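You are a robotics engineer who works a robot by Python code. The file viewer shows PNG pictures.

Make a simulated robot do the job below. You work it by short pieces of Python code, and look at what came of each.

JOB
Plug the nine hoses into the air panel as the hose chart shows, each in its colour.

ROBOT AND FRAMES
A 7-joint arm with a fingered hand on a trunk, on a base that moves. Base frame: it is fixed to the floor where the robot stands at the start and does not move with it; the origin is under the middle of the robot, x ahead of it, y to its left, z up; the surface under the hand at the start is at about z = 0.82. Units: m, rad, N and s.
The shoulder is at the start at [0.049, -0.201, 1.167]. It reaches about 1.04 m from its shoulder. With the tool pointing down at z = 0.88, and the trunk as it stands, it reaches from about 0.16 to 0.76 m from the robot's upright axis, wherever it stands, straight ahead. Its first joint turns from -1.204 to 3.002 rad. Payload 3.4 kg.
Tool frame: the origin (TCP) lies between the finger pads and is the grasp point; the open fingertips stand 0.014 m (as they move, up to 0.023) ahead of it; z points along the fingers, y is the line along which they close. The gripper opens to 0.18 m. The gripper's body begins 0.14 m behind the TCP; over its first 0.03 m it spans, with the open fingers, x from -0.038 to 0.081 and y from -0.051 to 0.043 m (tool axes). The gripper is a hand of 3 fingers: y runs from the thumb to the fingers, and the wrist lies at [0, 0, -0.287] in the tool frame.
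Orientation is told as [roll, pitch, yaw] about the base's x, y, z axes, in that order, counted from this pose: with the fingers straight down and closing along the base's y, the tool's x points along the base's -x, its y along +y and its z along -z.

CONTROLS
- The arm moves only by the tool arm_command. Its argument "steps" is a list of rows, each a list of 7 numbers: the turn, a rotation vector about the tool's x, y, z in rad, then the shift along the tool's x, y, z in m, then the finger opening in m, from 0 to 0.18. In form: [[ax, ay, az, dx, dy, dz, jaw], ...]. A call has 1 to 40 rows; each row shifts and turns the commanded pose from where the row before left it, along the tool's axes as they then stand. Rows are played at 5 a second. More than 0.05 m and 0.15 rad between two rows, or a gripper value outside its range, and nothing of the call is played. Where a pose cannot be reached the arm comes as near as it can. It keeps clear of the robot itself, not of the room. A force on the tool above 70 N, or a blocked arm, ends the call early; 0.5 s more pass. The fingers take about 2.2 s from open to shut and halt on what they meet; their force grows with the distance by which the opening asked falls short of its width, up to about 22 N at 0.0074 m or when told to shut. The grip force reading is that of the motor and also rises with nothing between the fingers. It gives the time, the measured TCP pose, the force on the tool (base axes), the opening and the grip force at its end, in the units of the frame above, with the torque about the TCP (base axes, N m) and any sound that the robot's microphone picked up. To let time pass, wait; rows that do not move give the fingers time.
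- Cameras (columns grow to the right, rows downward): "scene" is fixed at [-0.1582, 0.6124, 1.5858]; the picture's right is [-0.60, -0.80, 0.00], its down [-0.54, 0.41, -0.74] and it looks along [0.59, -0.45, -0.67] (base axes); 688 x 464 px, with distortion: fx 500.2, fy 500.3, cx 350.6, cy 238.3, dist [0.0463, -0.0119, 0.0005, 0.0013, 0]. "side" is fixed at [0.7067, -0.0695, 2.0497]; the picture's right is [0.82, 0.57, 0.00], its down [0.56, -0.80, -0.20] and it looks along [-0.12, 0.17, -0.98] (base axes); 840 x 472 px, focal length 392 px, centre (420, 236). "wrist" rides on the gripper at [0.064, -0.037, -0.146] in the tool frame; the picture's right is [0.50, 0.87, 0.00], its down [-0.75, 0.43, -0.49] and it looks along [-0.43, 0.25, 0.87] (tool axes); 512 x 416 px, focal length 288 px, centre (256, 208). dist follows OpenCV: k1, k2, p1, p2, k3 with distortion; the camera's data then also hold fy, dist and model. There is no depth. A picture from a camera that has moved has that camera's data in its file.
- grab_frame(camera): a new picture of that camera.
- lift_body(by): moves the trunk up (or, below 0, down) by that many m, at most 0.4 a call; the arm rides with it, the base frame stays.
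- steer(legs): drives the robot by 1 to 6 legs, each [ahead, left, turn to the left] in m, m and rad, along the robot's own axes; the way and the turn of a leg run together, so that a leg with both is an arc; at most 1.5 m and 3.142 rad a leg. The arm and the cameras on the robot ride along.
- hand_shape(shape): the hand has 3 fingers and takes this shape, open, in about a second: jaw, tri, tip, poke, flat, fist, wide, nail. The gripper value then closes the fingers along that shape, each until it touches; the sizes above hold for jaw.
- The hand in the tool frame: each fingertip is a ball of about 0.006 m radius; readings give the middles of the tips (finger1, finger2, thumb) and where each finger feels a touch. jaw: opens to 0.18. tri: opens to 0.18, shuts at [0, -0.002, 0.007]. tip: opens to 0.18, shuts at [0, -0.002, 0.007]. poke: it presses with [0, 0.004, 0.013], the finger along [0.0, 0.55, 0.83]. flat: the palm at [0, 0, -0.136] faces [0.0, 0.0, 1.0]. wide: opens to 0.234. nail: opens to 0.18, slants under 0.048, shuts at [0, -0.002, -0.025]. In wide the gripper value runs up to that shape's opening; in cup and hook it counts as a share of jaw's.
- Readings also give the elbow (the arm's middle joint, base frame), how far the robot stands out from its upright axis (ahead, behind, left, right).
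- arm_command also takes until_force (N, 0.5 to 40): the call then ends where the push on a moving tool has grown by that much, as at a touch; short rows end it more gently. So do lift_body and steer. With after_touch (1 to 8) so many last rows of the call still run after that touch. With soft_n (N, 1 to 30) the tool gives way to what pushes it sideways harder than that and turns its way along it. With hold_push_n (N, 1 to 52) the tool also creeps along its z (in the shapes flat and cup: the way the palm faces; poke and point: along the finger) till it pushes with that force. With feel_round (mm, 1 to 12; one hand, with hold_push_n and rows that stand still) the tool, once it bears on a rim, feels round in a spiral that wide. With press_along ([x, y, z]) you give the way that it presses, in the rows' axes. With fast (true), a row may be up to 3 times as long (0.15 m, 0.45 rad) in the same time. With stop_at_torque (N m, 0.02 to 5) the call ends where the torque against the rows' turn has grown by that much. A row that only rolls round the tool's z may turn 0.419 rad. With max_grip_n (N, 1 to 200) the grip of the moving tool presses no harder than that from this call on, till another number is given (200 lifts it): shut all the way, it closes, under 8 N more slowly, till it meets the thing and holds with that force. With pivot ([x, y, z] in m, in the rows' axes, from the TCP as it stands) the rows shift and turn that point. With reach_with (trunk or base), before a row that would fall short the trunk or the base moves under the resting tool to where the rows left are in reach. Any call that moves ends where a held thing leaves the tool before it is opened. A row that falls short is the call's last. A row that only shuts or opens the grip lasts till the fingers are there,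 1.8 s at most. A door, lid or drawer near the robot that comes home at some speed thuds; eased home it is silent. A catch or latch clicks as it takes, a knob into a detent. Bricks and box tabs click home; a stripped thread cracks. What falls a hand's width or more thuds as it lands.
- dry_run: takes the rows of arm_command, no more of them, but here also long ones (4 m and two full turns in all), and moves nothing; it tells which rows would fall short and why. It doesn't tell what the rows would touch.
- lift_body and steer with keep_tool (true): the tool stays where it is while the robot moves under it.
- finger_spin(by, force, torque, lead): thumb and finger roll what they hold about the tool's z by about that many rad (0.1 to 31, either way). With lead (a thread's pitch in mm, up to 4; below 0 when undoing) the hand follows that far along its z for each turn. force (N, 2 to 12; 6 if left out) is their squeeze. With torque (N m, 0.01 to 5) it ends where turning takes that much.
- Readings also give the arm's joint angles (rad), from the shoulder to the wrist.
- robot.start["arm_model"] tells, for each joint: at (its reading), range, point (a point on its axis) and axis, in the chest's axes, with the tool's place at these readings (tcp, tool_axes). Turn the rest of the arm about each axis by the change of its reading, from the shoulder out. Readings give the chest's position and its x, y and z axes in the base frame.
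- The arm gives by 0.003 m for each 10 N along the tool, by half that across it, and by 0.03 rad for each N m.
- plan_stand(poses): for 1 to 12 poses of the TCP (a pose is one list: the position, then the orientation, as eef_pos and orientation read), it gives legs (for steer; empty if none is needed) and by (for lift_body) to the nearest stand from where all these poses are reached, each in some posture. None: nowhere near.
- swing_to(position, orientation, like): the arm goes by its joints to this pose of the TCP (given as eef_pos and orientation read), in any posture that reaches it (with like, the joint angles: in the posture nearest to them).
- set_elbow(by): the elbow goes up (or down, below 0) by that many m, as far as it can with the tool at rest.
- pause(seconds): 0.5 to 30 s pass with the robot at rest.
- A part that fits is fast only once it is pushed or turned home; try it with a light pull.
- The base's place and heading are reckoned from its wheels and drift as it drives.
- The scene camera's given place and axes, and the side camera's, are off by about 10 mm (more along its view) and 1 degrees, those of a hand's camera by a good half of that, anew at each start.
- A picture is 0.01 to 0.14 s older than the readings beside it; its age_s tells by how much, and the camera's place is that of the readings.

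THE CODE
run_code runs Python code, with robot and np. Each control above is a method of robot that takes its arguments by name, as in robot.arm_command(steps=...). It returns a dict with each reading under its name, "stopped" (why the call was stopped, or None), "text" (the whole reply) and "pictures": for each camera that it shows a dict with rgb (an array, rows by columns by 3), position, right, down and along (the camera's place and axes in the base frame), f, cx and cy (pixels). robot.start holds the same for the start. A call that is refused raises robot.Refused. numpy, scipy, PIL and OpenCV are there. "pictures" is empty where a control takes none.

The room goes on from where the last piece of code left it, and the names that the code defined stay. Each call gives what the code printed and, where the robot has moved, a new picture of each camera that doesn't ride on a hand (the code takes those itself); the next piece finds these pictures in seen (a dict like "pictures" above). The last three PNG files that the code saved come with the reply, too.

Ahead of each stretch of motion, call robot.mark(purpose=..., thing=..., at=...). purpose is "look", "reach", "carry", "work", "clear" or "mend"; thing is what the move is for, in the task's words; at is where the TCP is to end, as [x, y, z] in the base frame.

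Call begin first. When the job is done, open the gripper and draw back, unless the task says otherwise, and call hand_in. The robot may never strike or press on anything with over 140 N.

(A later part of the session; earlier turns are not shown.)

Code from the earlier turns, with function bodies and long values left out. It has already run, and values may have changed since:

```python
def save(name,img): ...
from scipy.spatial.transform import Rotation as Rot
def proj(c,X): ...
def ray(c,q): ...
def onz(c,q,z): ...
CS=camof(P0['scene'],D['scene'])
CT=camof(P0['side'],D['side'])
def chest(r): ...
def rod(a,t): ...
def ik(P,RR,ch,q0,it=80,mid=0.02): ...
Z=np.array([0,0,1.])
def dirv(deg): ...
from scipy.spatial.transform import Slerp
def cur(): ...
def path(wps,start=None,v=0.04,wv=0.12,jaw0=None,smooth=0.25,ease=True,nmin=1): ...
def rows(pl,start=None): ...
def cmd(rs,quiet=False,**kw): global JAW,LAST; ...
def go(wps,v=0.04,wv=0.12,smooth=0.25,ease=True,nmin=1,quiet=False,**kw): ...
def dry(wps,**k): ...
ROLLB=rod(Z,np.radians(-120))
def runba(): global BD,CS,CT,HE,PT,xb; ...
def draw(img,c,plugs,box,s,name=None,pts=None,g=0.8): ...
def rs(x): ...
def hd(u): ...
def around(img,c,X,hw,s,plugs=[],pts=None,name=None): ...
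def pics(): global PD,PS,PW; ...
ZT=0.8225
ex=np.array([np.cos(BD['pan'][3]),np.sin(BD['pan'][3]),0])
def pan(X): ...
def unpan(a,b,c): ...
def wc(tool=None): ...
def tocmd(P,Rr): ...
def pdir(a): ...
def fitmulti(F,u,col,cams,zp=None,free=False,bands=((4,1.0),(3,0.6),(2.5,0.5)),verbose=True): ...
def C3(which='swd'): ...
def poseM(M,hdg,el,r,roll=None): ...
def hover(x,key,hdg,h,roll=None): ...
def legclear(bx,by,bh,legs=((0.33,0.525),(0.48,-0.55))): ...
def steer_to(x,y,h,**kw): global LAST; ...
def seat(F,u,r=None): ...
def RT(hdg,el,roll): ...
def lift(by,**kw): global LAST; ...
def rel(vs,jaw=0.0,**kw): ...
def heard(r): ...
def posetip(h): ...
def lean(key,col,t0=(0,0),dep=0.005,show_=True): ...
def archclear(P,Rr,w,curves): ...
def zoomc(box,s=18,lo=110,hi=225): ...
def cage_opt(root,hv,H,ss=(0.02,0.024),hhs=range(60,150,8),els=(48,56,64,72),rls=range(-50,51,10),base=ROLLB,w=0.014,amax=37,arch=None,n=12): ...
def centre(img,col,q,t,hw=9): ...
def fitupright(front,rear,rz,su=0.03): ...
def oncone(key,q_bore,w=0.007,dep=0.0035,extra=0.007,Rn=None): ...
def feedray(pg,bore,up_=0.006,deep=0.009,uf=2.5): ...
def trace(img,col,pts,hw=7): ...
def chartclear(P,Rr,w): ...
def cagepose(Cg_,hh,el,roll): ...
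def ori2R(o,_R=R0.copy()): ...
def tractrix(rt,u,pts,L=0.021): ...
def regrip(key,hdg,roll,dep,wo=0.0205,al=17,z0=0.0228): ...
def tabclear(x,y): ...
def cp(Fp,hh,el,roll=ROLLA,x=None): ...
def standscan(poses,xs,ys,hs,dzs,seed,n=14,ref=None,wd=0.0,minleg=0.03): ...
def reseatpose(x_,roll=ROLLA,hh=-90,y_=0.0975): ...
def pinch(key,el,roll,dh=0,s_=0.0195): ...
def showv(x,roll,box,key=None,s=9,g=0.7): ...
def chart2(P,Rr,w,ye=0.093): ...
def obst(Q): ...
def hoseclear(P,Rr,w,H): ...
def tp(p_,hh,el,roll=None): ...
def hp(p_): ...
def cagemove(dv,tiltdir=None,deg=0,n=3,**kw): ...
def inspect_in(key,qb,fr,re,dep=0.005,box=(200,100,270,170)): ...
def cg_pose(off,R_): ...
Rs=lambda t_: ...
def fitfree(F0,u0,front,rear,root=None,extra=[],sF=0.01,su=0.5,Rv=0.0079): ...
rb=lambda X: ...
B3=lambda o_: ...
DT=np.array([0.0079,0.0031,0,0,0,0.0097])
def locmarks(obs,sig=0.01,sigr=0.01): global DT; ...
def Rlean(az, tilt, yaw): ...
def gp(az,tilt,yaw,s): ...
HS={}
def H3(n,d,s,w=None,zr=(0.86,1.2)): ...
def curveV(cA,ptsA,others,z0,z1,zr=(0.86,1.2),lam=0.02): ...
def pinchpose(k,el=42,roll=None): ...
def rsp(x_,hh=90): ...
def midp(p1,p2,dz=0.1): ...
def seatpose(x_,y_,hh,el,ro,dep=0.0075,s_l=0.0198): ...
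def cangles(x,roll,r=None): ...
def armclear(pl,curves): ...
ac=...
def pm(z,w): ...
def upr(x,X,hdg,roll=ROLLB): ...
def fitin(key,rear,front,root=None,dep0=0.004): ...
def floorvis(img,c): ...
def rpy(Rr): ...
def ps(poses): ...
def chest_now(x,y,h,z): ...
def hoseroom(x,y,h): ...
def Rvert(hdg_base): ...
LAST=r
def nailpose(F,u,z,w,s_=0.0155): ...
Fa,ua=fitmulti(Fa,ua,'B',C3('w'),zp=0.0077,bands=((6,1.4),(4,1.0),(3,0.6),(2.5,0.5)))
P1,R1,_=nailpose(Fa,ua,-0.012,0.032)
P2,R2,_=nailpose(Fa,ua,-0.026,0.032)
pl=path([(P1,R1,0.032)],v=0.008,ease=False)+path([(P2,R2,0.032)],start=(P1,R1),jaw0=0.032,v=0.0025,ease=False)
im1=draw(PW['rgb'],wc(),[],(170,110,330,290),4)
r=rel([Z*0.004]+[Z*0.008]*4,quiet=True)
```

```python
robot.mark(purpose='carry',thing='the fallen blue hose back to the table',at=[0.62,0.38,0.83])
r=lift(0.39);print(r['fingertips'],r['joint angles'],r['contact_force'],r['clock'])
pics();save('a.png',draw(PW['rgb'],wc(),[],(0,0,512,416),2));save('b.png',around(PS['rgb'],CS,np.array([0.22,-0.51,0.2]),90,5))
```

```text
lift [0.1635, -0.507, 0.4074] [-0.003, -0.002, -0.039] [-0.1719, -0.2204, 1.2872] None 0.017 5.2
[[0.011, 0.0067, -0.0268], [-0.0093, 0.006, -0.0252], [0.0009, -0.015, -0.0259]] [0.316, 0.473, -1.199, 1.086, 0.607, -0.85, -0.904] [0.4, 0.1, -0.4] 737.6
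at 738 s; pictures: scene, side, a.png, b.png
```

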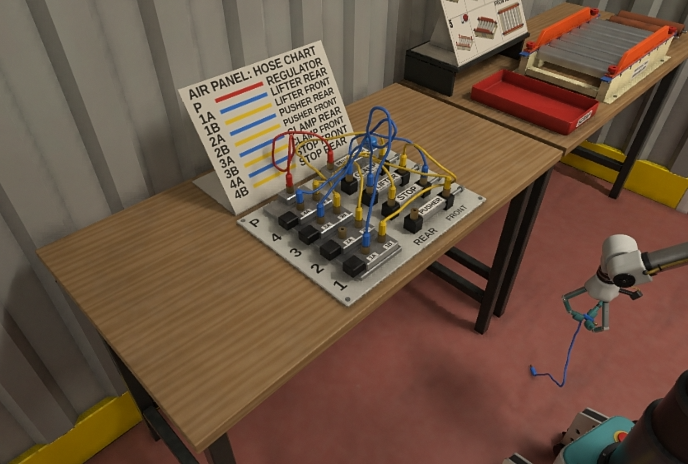

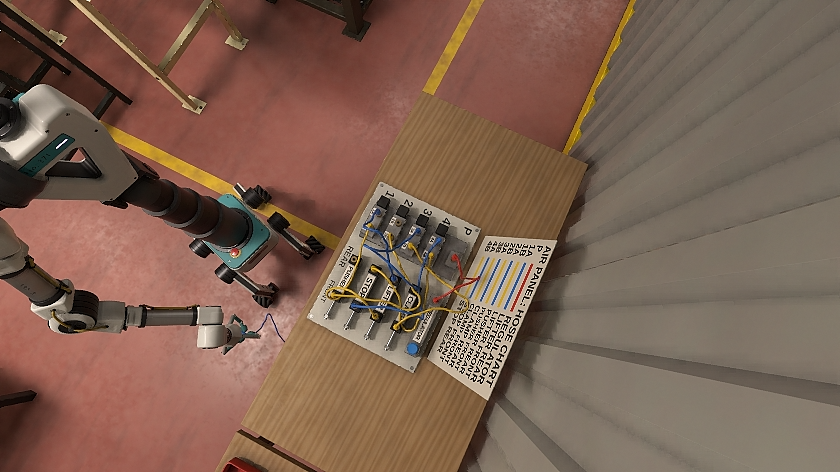

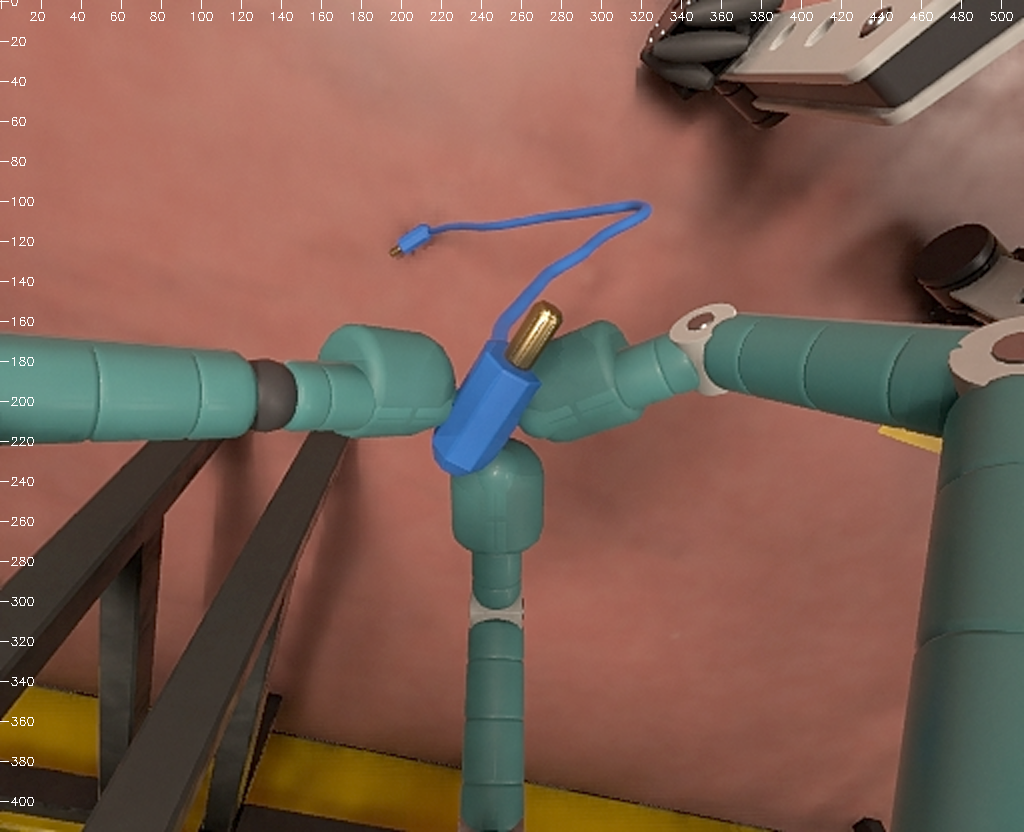

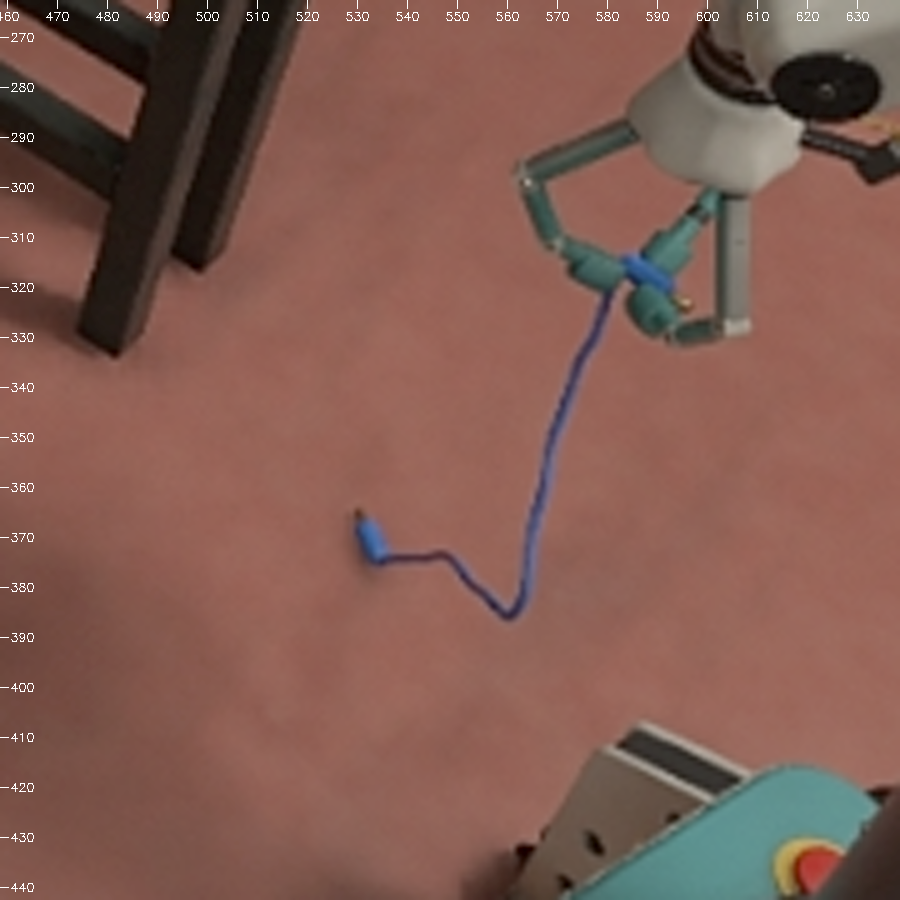

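```python
print([pan(onz(CT,q,ZT)).round(3) for q in ((424,91),(587,164))])
def chest_z(x,y,h,z=1.29):
    th=np.interp(z,[0.9,1.024,1.17,1.25,1.29,1.404,1.44],[0.58,0.314,0.099,0.038,0.018,0.002,0.0]);cx=np.interp(z,[0.9,1.024,1.17,1.29,1.44],[0.169,0.097,0.033,0.011,0.006])
    Rz=rod(Z,h);return (Rz@np.array([cx,-0.002,z])+[x,y,0],Rz@rod(np.array([0,1.,0]),th))
def Rvp(hp): return Rvert(hp+hd(ex))
xp_=np.array([0,-0.0085,0.0235,np.radians(30),0,0]);xg_=np.array([0,-0.0055,0.0225,np.radians(19),0,0])
def seq(hL=-100,hP=-105,h2=50,hA=45):
    return [(unpan(0.27,0.45,1.36),Rvp(-130)),(unpan(0.13,0.32,1.15),Rvp(-120)),(unpan(0.02,0.19,0.805),Rvp(hL)),
     poseM(unpan(0.02,0.195,0.826),hL,42,0.016),poseM(unpan(0.02,0.117,0.827),-90,30,0.014),hover(xg_,'PR',hP,0.08),hover(xg_,'PR',hP,-0.017),
     (unpan(-0.05,0.1,1.05),RT(-20,90,ROLLB)),poseM(unpan(0.15,0.25,0.826),h2,43,0.016),hover(xp_,'2A',hA,0.06),hover(xp_,'2A',hA,-0.017)]
S=seq();out=[]
for x in (-0.1,-0.03,0.04,0.1):
  for y in (0.25,0.35,0.45,0.55):
    for h in (-0.3,0,0.25,0.5):
        if legclear(x,y,h)<0.03 or tabclear(x,y)<0.2: continue
        ch=chest_z(x,y,h,1.29);q=np.array([2.3,0.5,-1.5,1.7,2.1,-1.7,-1.2]);ms=[];qs=[]
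        for P_,R_ in S:
            q,e,m,el=ik(P_,R_,ch,q,it=40);ms.append(round(float(m),2) if e<1e-3 else -1);qs.append(q.round(2))
        out.append((sum(min(m,0.25) for m in ms),(x,y,h),ms,qs))
out.sort(key=lambda o:-o[0])
for o in out[:10]: print(round(o[0],2),o[1],o[2])
print(np.array(out[0][3]))
```

```text
[array([-0.071,  0.471,  0.822]), array([0.535, 0.468, 0.822])]
-0.44 (-0.1, 0.25, 0.25) [-1, 0.48, 0.59, 0.16, 0.08, 0.17, 0.13, -1, 0.02, 0.25, 0.32]
-1.25 (-0.03, 0.25, 0.25) [-1, 0.53, 0.44, 0.2, 0.11, 0.24, 0.2, -1, -1, 0.3, 0.36]
-1.25 (-0.03, 0.25, 0.5) [-1, 0.52, 0.3, 0.29, 0.2, 0.16, 0.14, -1, -1, 0.26, 0.35]
-1.32 (-0.1, 0.25, 0.5) [-1, 0.51, 0.47, 0.25, 0.17, 0.17, 0.11, -1, -1, 0.23, 0.33]
-1.49 (0.04, 0.25, 0.25) [-1, 0.55, 0.28, 0.23, 0.13, 0.05, 0.1, -1, -1, 0.34, 0.39]
-1.51 (-0.03, 0.45, 0.5) [0.18, 0.39, 0.11, 0.26, 0.12, -1, -1, -1, 0.52, 0.08, 0.28]
-1.57 (-0.03, 0.25, 0) [-1, 0.27, 0.58, 0.0, 0.02, 0.22, 0.19, -1, -1, 0.3, 0.35]
-1.62 (-0.1, 0.25, 0) [-1, 0.14, 0.59, -1, 0.0, 0.16, 0.12, -1, 0.33, 0.21, 0.27]
-2.33 (-0.03, 0.45, 0) [-1, 0.53, 0.37, 0.27, 0.17, -1, -1, -1, 0.31, 0.28, 0.36]
-2.34 (-0.1, 0.35, 0.25) [-1, 0.51, 0.5, 0.25, 0.16, -1, -1, -1, 0.35, 0.25, 0.33]
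[[ 2.03 -0.25 -1.31  0.5   1.58 -1.92 -1.53]
 [ 2.    0.1  -1.83  1.23  2.03 -1.52 -1.45]
 [ 1.47  0.53 -1.97  1.87  1.32 -1.17 -1.44]
 [ 1.43 -0.15 -2.14  1.12  1.67 -1.85 -2.1 ]
 [ 1.41 -0.08 -2.25  1.29  1.54 -1.93 -2.12]
 [ 1.96  1.54 -1.96  2.05  1.8  -1.3  -2.83]
 [ 1.69  1.5  -1.96  2.01  1.7  -1.07 -2.87]
 [ 1.66  0.9  -1.5   2.33  1.69 -1.63 -3.  ]
 [ 1.67  0.51 -2.55  1.55 -0.83 -0.21 -2.57]
 [ 1.78  0.48 -2.14  1.08 -1.28  1.76 -2.28]
 [ 1.63  0.46 -2.09  1.02 -1.35  1.69 -2.28]]
at 738 s; pictures: none, as the robot has not moved
```

```python
def Rtl(hp,tilt,az=0): return rod(np.cross(pdir(az),Z),np.radians(tilt))@Rvp(hp)
print((Rtl(-100,35)[:,2]@ex).round(2))
def seq1(hL=-100,hP=-105):
    return [(unpan(-0.03,0.3,1.36),Rtl(-120,40)),(unpan(0.26,0.39,1.33),Rtl(-120,40)),(unpan(0.1,0.38,1.1),Rtl(-115,15)),(unpan(0.03,0.2,0.805),Rvp(hL)),
     poseM(unpan(0.03,0.205,0.826),hL,42,0.016),poseM(unpan(0.03,0.117,0.827),-90,30,0.014),hover(xg_,'PR',hP,0.08),hover(xg_,'PR',hP,-0.017)]
def seq2(h2=50,hA=45): return [(unpan(0.05,0.15,1.05),RT(70,70,ROLLB)),poseM(unpan(0.15,0.25,0.826),h2,43,0.016),hover(xp_,'2A',hA,0.06),hover(xp_,'2A',hA,-0.017)]
out=[]
for x in (-0.1,-0.04,0.02):
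  for y in (0.2,0.27,0.34,0.42):
    for h in (0.1,0.25,0.4,0.55):
        if legclear(x,y,h)<0.03 or tabclear(x,y)<0.2: continue
        ch=chest_z(x,y,h,1.29);ms=[];qs=[]
        for S,q in ((seq1(-95,-100),np.array([2.3,0.3,-1.5,1.7,2.1,-1.4,-1.2])),(seq2(),np.array([1.7,0.5,-1.8,1.9,1.8,-1.3,1.2]))):
          for P_,R_ in S:
            q,e,m,el=ik(P_,R_,ch,q,it=40);ms.append(round(float(m),2) if e<1e-3 else -1);qs.append(q.round(2))
        out.append((sum(min(m,0.22) for m in ms),(x,y,h),ms,qs))
out.sort(key=lambda o:-o[0])
for o in out[:10]: print(round(o[0],2),o[1],o[2])
print(np.array(out[0][3]))
```

```text
0.57
2.44 (-0.1, 0.2, 0.55) [0.38, 0.59, 0.64, 0.57, 0.21, 0.13, 0.2, 0.14, 0.23, 0.64, 0.29, 0.37]
2.36 (-0.1, 0.2, 0.4) [0.44, 0.39, 0.56, 0.6, 0.15, 0.08, 0.21, 0.16, 0.32, 0.71, 0.32, 0.38]
2.36 (-0.04, 0.2, 0.4) [0.4, 0.44, 0.56, 0.51, 0.19, 0.1, 0.17, 0.22, 0.14, 0.57, 0.35, 0.41]
2.35 (-0.04, 0.2, 0.25) [0.43, 0.25, 0.39, 0.6, 0.11, 0.04, 0.24, 0.24, 0.24, 0.64, 0.37, 0.42]
2.26 (-0.04, 0.2, 0.55) [0.34, 0.59, 0.62, 0.42, 0.24, 0.16, 0.12, 0.17, 0.05, 0.51, 0.32, 0.39]
2.15 (-0.04, 0.27, 0.25) [0.28, 0.47, 0.57, 0.48, 0.21, 0.12, 0.08, 0.03, 0.17, 0.56, 0.35, 0.4]
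2.14 (-0.1, 0.2, 0.25) [0.48, 0.15, 0.38, 0.6, 0.07, 0.02, 0.2, 0.16, 0.43, 0.79, 0.32, 0.38]
2.09 (-0.04, 0.27, 0.4) [0.23, 0.6, 0.59, 0.39, 0.26, 0.17, 0.08, 0.01, 0.07, 0.51, 0.31, 0.39]
2.05 (-0.04, 0.27, 0.1) [0.33, 0.29, 0.41, 0.57, 0.13, 0.06, 0.07, 0.03, 0.26, 0.63, 0.37, 0.41]
2.04 (0.02, 0.27, 0.1) [0.28, 0.33, 0.4, 0.42, 0.13, 0.09, 0.12, 0.08, 0.08, 0.49, 0.41, 0.44]
[[ 2.58  0.43 -1.77  2.13  1.82 -1.62 -0.65]
 [ 2.18  0.19 -1.96  1.23  1.52 -1.4  -1.23]
 [ 2.    0.33 -1.93  1.68  1.69 -1.36 -1.02]
 [ 1.46  0.75 -1.97  1.94  1.29 -1.16 -1.39]
 [ 1.48  0.06 -2.18  1.22  1.75 -1.79 -2.03]
 [ 1.46  0.13 -2.29  1.36  1.69 -1.87 -2.02]
 [ 2.04  1.96 -1.91  2.21  1.71 -1.49 -2.8 ]
 [ 1.75  1.9  -1.98  2.17  1.61 -1.14 -2.86]
 [ 1.87  1.22 -1.82  2.29  1.57 -1.18  1.3 ]
 [ 1.07  1.   -1.77  1.87  0.16 -0.52  2.29]
 [ 1.89  0.83 -2.13  1.67  1.94 -1.72  1.4 ]
 [ 1.72  0.81 -2.09  1.63  1.84 -1.63  1.4 ]]
at 738 s; pictures: none, as the robot has not moved
```

```python
ST=(-0.06,0.22,0.48);bx,by,bh=LAST['robot x, y, heading'];a0,A0=cur()
Q=rod(Z,bh-ST[2]);Pend=unpan(-0.06,0.3,1.40);Rend=Rtl(-120,38)
Ph=Q@(Pend-[ST[0],ST[1],0])+[bx,by,0];Rh=Q@Rend;print(Ph,pan(Ph),rod(Z,-bh)@(Ph-[bx,by,0]))
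sl=Slerp([0,1],Rot.from_matrix([A0,Rh]))
w=[(np.array([0.19,-0.48,0.7]),sl(0.1).as_matrix(),0.0),(np.array([0.25,-0.38,1.05]),sl(0.5).as_matrix(),0.0),(Ph,Rh,0.0)]
r=dry(w,v=0.04,wv=0.1)
ch=chest(LAST);q=np.array(LAST['joint angles'])
for p_,R_,j in path(w,v=0.04,wv=0.1)[::3]:
    q,e,m,el=ik(p_,R_,ch,q,it=30);print(pan(p_).round(2),q.round(2),round(e,3),round(m,2),el.round(2))
for t in np.linspace(0,1,6):
    b=np.array([bx,by,bh])*(1-t)+np.array(ST)*t;print(pan(rod(Z,b[2]-bh)@(Ph-[bx,by,0])+[b[0],b[1],0]).round(2))
```

```text
[ 0.2413 -0.2832  1.4   ] [-0.2406 -0.3775  1.4   ] [ 0.4269 -0.0042  1.4   ]
28 every row is in reach
fingertips at the last pose, as now bent (base frame): [[0.213, -0.275, 1.414], [0.229, -0.264, 1.42], [0.231, -0.287, 1.428]]
[-0.35 -0.59  0.42] [ 0.31  0.5  -1.19  1.16  0.59 -0.9  -0.88] 0.0 0.91 [-0.1  -0.59  0.95]
[-0.34 -0.58  0.53] [ 0.31  0.68 -1.15  1.61  0.55 -1.16 -0.76] 0.0 0.85 [-0.11 -0.65  0.99]
[-0.32 -0.57  0.65] [ 0.36  0.79 -1.1   1.95  0.59 -1.41 -0.69] 0.0 0.56 [-0.11 -0.69  1.02]
[-0.31 -0.55  0.76] [ 0.66  0.88 -1.3   2.22  0.72 -1.57 -0.51] 0.0 0.3 [-0.06 -0.72  1.08]
[-0.28 -0.52  0.88] [ 1.21  0.87 -1.66  2.4   0.95 -1.61 -0.3 ] 0.0 0.12 [ 0.03 -0.73  1.18]
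[-0.26 -0.49  0.99] [ 1.79  0.73 -1.92  2.47  1.27 -1.51 -0.17] 0.0 0.04 [ 0.08 -0.7   1.34]
[-0.25 -0.46  1.1 ] [ 2.19  0.58 -1.93  2.47  1.58 -1.44 -0.21] 0.0 0.05 [ 0.07 -0.65  1.47]
[-0.24 -0.43  1.21] [ 2.44  0.49 -1.81  2.38  1.83 -1.48 -0.35] 0.0 0.13 [ 0.03 -0.61  1.55]
[-0.24 -0.4   1.33] [ 2.57  0.42 -1.66  2.22  1.96 -1.61 -0.53] 0.0 0.29 [-0.   -0.58  1.59]
[-0.24 -0.38  1.4 ] [ 2.64  0.37 -1.59  2.08  2.   -1.7  -0.66] 0.0 0.31 [-0.02 -0.55  1.61]
[-0.24 -0.38  1.4 ]
[-0.19 -0.24  1.4 ]
[-0.15 -0.11  1.4 ]
[-0.11  0.03  1.4 ]
[-0.08  0.17  1.4 ]
[-0.06  0.3   1.4 ]
at 738 s; pictures: scene, side
```

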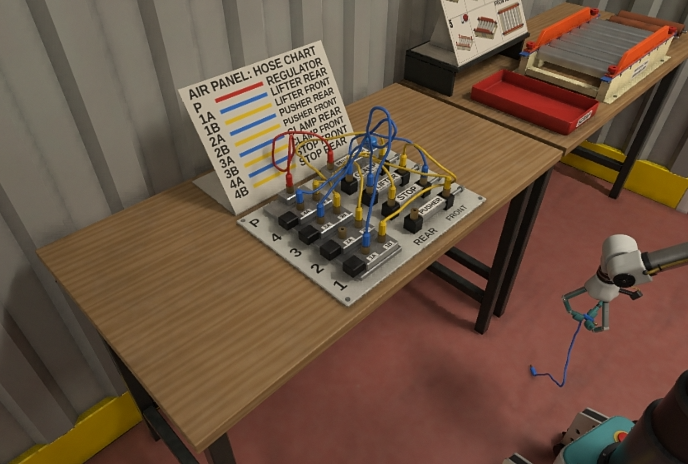

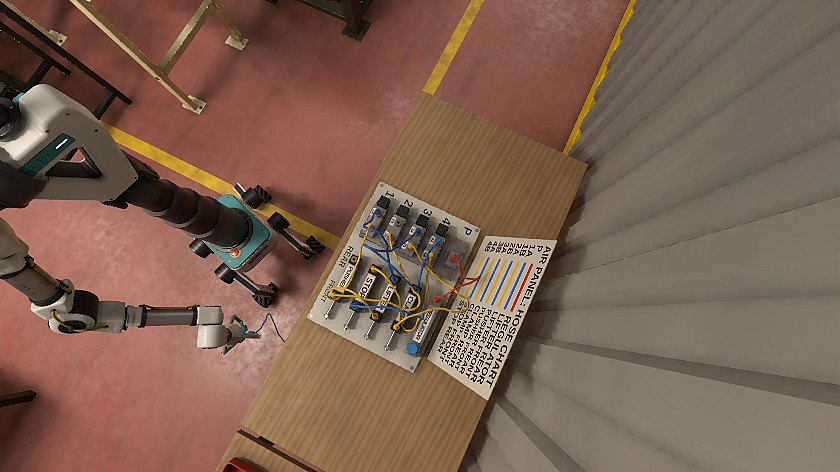

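```python
w=[(np.array([0.19,-0.48,0.7]),Rvert(188),0.0),(np.array([0.255,-0.40,1.05]),rod(np.cross(dirv(-20),Z),np.radians(10))@Rvert(205),0.0),(Ph,Rh,0.0)]
r=dry(w,v=0.04,wv=0.1);assert 'every row' in r['text']
r=go(w,v=0.04,wv=0.1,quiet=True);print(r['eef_pos'],r['stopped'],r['gripper_width'],r['grasp_force'],r['fingertips'],r['joint angles'],heard(r))
pics();save('a.png',draw(PW['rgb'],wc(),[],(0,0,512,416),2));save('b.png',np.hstack([around(PS['rgb'],CS,Ph-Z*0.35,130,3),around(PD['rgb'],CT,Ph-Z*0.3,130,3)]))
```

```text
28 every row is in reach
fingertips at the last pose, as now bent (base frame): [[0.213, -0.275, 1.414], [0.229, -0.264, 1.42], [0.231, -0.287, 1.428]]
[0.2384, -0.282, 1.3996] None 0.0163 4.9 [[0.0098, 0.0071, -0.0269], [-0.0093, 0.006, -0.0252], [0.0009, -0.015, -0.0259]] [2.576, 0.37, -1.515, 2.098, 1.979, -1.765, -0.613] []
at 746 s; pictures: scene, side, a.png, b.png
```

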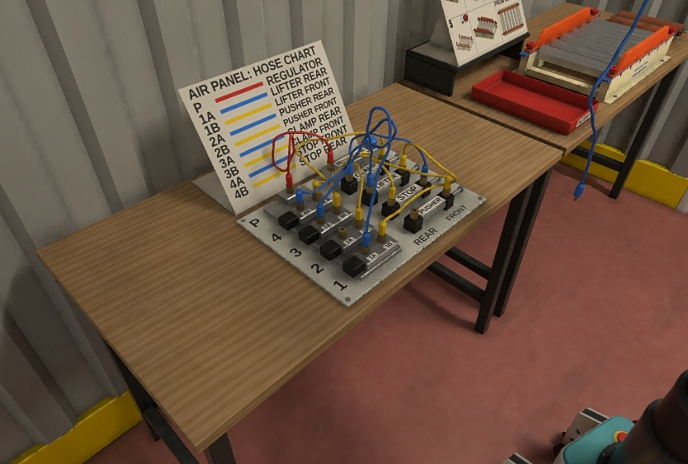

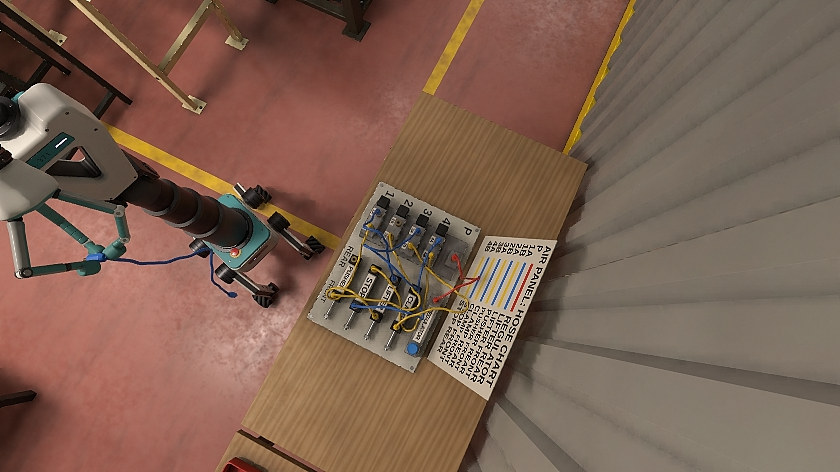

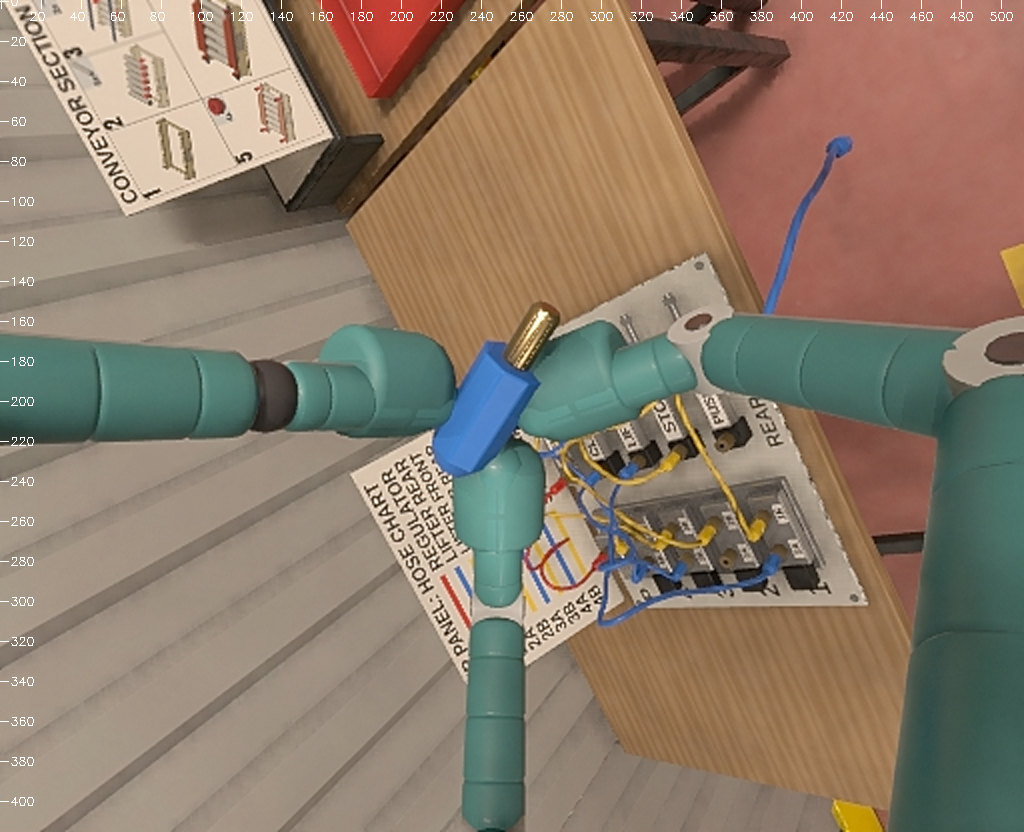

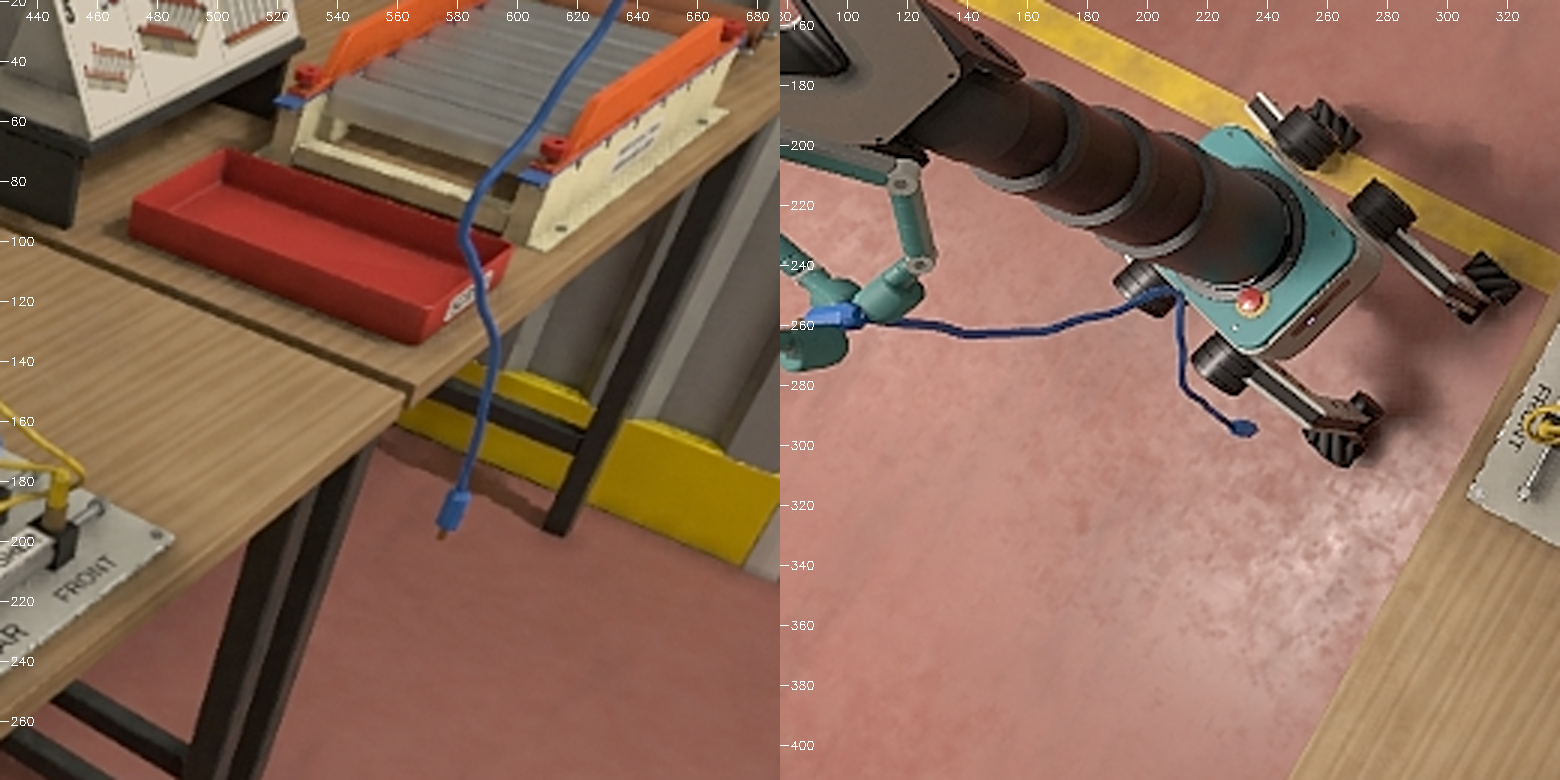

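```python
def tri(obs):
    A=np.zeros((3,3));b=np.zeros(3)
    for c,q in obs:
        d=ray(c,q);M=np.eye(3)-np.outer(d,d);A+=M;b+=M@c['t']
    X=np.linalg.solve(A,b);return X,[float(np.linalg.norm(proj(c,X)-q).round(1)) for c,q in obs]
X,e=tri([(CS,(578,190)),(CT,(232.5,294.3))]);print(X,pan(X),e,X-cur()[0])
assert X[2]>0.87
r=steer_to(*ST);print(r['gripper_width'],r['grasp_force'],heard(r))
pics();save('a.png',draw(PW['rgb'],wc(),[],(0,0,512,416),2,pts=[PT[k] for k in ('s1','s2','s3','s4','2A','PR')]))
```

```text
[ 0.2406 -0.3076  0.9412] [-0.2449 -0.4015  0.9412] [0.4, 0.3] [ 0.0022 -0.0256 -0.4584]
t 749.3 p [0.3196, 0.4047, 1.3995] o [-0.593, -0.314, 1.277] F [0.4, 0.3, -0.1] T [-0.05, -0.02, -0.06] w 0.016 g 5.0 stop None
  q [2.576, 0.37, -1.515, 2.096, 1.981, -1.765, -0.613] tips [[0.0098, 0.0071, -0.0269], [-0.0093, 0.006, -0.0252], [0.0009, -0.015, -0.0259]]
  > touch: [[0.0105, 0.0044, -0.0257], [-0.0083, 0.0038, -0.0248], [-0.0003, -0.0116, -0.0252]]
base [-0.0629, 0.2177, 0.468]
0.016 5.0 []
at 751 s; pictures: scene, side, a.png
```

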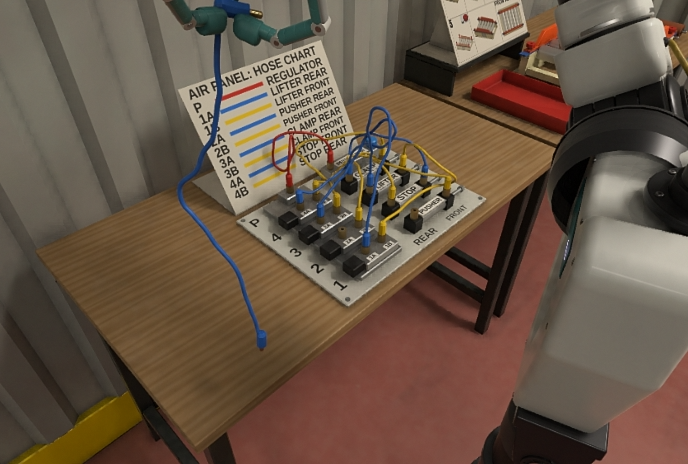

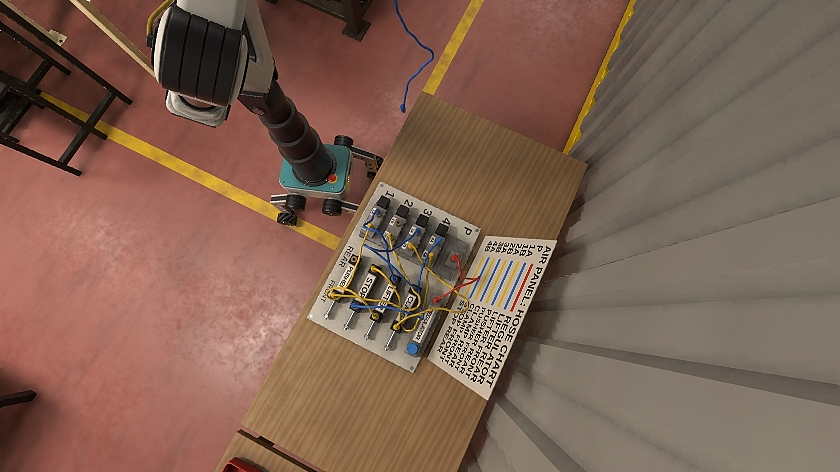

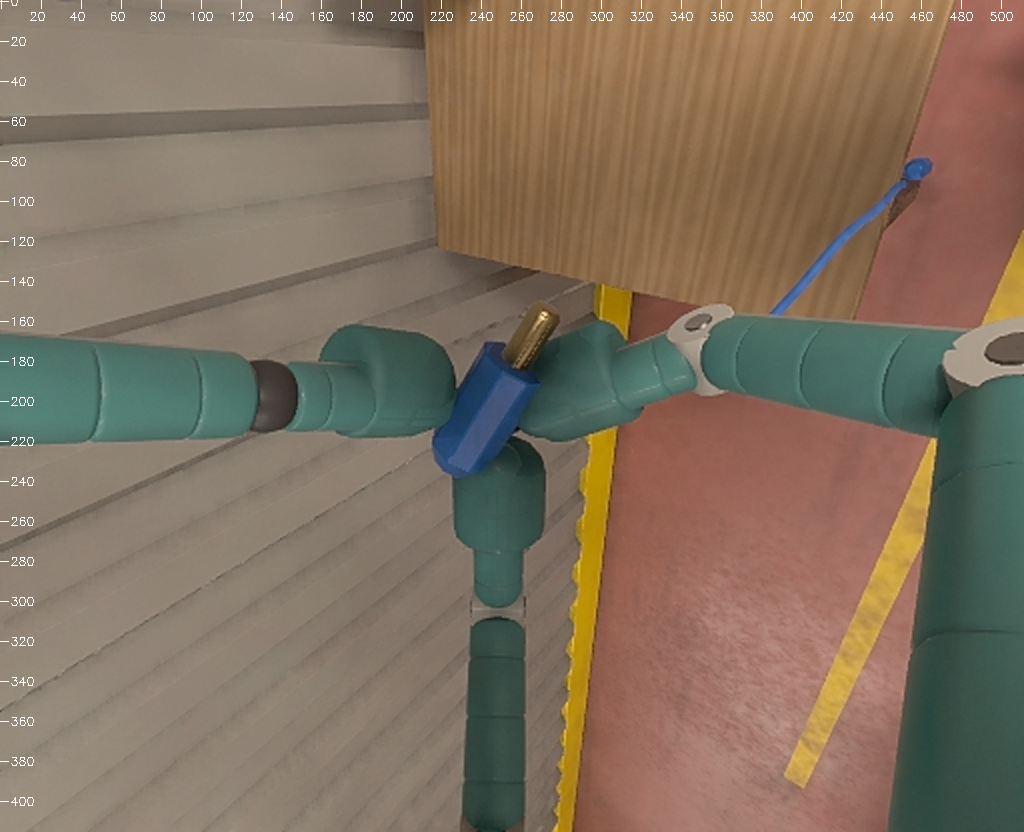

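```python
Wl=[(unpan(0.31,0.36,1.36),Rtl(-120,40)),(unpan(0.28,0.375,1.28),Rtl(-120,36)),(unpan(0.14,0.40,1.17),Rtl(-116,24)),(unpan(0.045,0.375,1.05),Rtl(-108,12)),(unpan(0.03,0.26,0.92),Rtl(-98,2)),(unpan(0.03,0.19,0.817),Rvp(-95))]
w=[(*tocmd(*W),0.0) for W in Wl]
r=dry(w,v=0.032,wv=0.1);assert 'every row' in r['text']
pl=path(w,v=0.032,wv=0.1);ac=armclear(pl,[HS['1A'],HS['3A']]);print(ac[::3]);assert min(a[1] for a in ac)>0.04
robot.mark(purpose='carry',thing='the fallen blue hose back to the table',at=[float(v) for v in w[-1][0]])
r=go(w,v=0.032,wv=0.1,quiet=True);print(pan(cur()[0]),r['stopped'],r['gripper_width'],r['grasp_force'],r['contact_force'],r['joint angles'],heard(r))
pics();save('a.png',draw(PW['rgb'],wc(),[],(0,0,512,416),2,pts=[PT[k] for k in ('s1','s2','s3','s4','2A','PR')]))
save('b.png',np.hstack([around(PS['rgb'],CS,unpan(0.15,0.3,0.83),130,3),around(PD['rgb'],CT,unpan(0.15,0.3,0.83),130,3)]))
```

```text
37 every row is in reach
fingertips at the last pose, as now bent (base frame): [[0.42, 0.307, 0.844], [0.419, 0.326, 0.844], [0.442, 0.318, 0.844]]
[(0.33, 0.464), (0.41, 0.442), (0.49, 0.418), (0.59, 0.396), (0.56, 0.361), (0.59, 0.331), (0.6, 0.322), (0.61, 0.308), (0.66, 0.277), (0.54, 0.231), (0.46, 0.155), (0.44, 0.079), (0.46, 0.04)]
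Traceback (most recent call last):
  File "code427", line 4, in <module>
    pl=path(w,v=0.032,wv=0.1);ac=armclear(pl,[HS['1A'],HS['3A']]);print(ac[::3]);assert min(a[1] for a in ac)>0.04
                                                                                        ^^^^^^^^^^^^^^^^^^^^^^^^^^
AssertionError
at 755 s; pictures: scene, side
```

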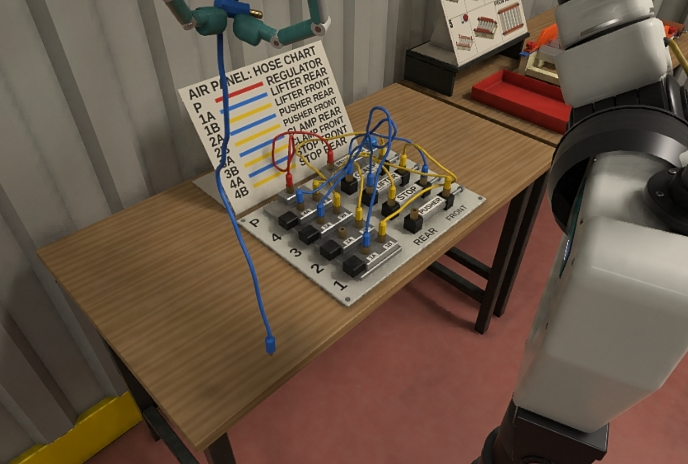

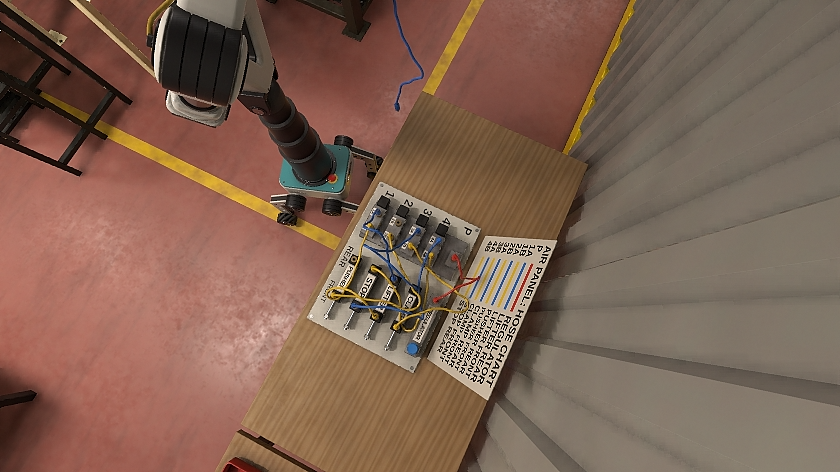

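```python
ch=chest(LAST);q=np.array(LAST['joint angles']);D=np.vstack([np.vstack([np.linspace(a,b,5) for a,b in zip(C[:-1],C[1:])]) for C in (HS['1A'],HS['3A'])])
def armrep(pl,q,step=1):
    for i,(p_,R_,j) in enumerate(pl):
        q,e,m,el=ik(p_,R_,ch,q,it=30);wr=p_-R_[:,2]*0.287;S_=np.linspace(el,wr,15)
        if i%step==0 or i==len(pl)-1: print(pan(p_).round(2),'el',pan(el).round(2),'wr',pan(wr).round(2),q.round(2),round(m,2) if e<1e-3 else -1,round(float(np.linalg.norm(S_[:,None]-D[None],axis=2).min()-0.06),3))
    return q
q=armrep(pl,q,6)
q=armrep([(*P_,0) for P_ in seq1(-95,-115)[4:]],q)
```

```text
[-0.05  0.29  1.4 ] el [-0.17 -0.07  1.61] wr [-0.23  0.3   1.62] [ 2.63  0.38 -1.62  2.08  1.97 -1.68 -0.67] 0.33 0.464
[0.13 0.33 1.38] el [-0.12 -0.03  1.57] wr [-0.05  0.33  1.6 ] [ 2.47  0.33 -1.88  1.77  1.71 -1.51 -0.96] 0.49 0.418
[0.3  0.36 1.35] el [-0.07  0.05  1.51] wr [0.12 0.36 1.57] [ 2.21  0.16 -1.94  1.2   1.57 -1.39 -1.3 ] 0.56 0.361
[0.2  0.39 1.22] el [-0.05  0.04  1.48] wr [0.06 0.39 1.47] [ 2.12  0.21 -1.9   1.53  1.59 -1.41 -1.05] 0.6 0.322
[0.07 0.38 1.08] el [-0.03  0.02  1.44] wr [-0.    0.38  1.36] [ 2.01  0.27 -1.9   1.84  1.65 -1.34 -0.93] 0.66 0.277
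[0.03 0.28 0.94] el [-0.   -0.07  1.34] wr [0.01 0.28 1.23] [ 1.77  0.53 -1.97  2.05  1.51 -1.24 -1.13] 0.46 0.155
[0.03 0.19 0.82] el [-0.02 -0.15  1.24] wr [0.03 0.19 1.1 ] [ 1.47  0.73 -1.96  2.05  1.26 -1.2  -1.33] 0.46 0.04
[0.03 0.2  0.84] el [-0.03  0.12  1.24] wr [0.05 0.42 1.03] [ 1.5   0.01 -2.18  1.33  1.76 -1.79 -1.95] 0.22 0.196
[0.03 0.12 0.84] el [-0.02  0.1   1.23] wr [0.03 0.37 0.98] [ 1.48  0.07 -2.29  1.45  1.71 -1.87 -1.95] 0.13 0.169
[-0.   -0.16  1.  ] el [-0.37 -0.4   1.22] wr [-0.04 -0.25  1.27] [ 2.06  2.   -1.93  2.35  1.62 -1.46 -2.52] 0.16 0.164
[-0.   -0.16  0.91] el [-0.36 -0.41  1.26] wr [-0.04 -0.25  1.18] [ 1.71  1.93 -1.99  2.3   1.47 -1.07 -2.55] 0.21 0.119
at 755 s; pictures: none, as the robot has not moved
```

```python
Wl=[(unpan(0.31,0.35,1.36),Rtl(-120,40)),(unpan(0.28,0.37,1.28),Rtl(-120,36)),(unpan(0.14,0.40,1.17),Rtl(-116,24)),(unpan(0.045,0.375,1.05),Rtl(-108,12)),(unpan(0.03,0.27,0.925),Rtl(-98,6,-60)),(unpan(0.03,0.212,0.845),Rtl(-95,7,-95))]
w=[(*tocmd(*W),0.0) for W in Wl]
r=dry(w,v=0.032,wv=0.1);assert 'every row' in r['text']
pl=path(w,v=0.032,wv=0.1);ac=armclear(pl,[HS['1A'],HS['3A']]);print(ac[-3:]);assert min(a[1] for a in ac)>0.06
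robot.mark(purpose='carry',thing='the fallen blue hose back to the table',at=[float(v) for v in w[-1][0]-Z*0.04])
r=go(w,v=0.032,wv=0.1,quiet=True);print(pan(cur()[0]),r['stopped'],r['gripper_width'],r['grasp_force'],r['contact_force'],r['joint angles'],heard(r),pan(np.array(r['elbow'])))
pics();save('a.png',draw(PW['rgb'],wc(),[],(0,0,512,416),2,pts=[PT[k] for k in ('s1','s2','s3','s4','2A','PR')]))
save('b.png',np.hstack([around(PS['rgb'],CS,unpan(0.15,0.3,0.83),130,3),around(PD['rgb'],CT,unpan(0.15,0.3,0.83),130,3)]))
```

```text
36 every row is in reach
fingertips at the last pose, as now bent (base frame): [[0.417, 0.332, 0.873], [0.416, 0.351, 0.87], [0.438, 0.343, 0.871]]
[(0.52, 0.095), (0.53, 0.081), (0.53, 0.074)]
[0.0306 0.2102 0.8458] None 0.0159 4.8 [-0.2, -0.6, -0.7] [1.653, 0.557, -2.075, 2.005, 1.454, -1.246, -1.271] [] [ 0.0047 -0.0795  1.2942]
at 763 s; pictures: scene, side, a.png, b.png
```

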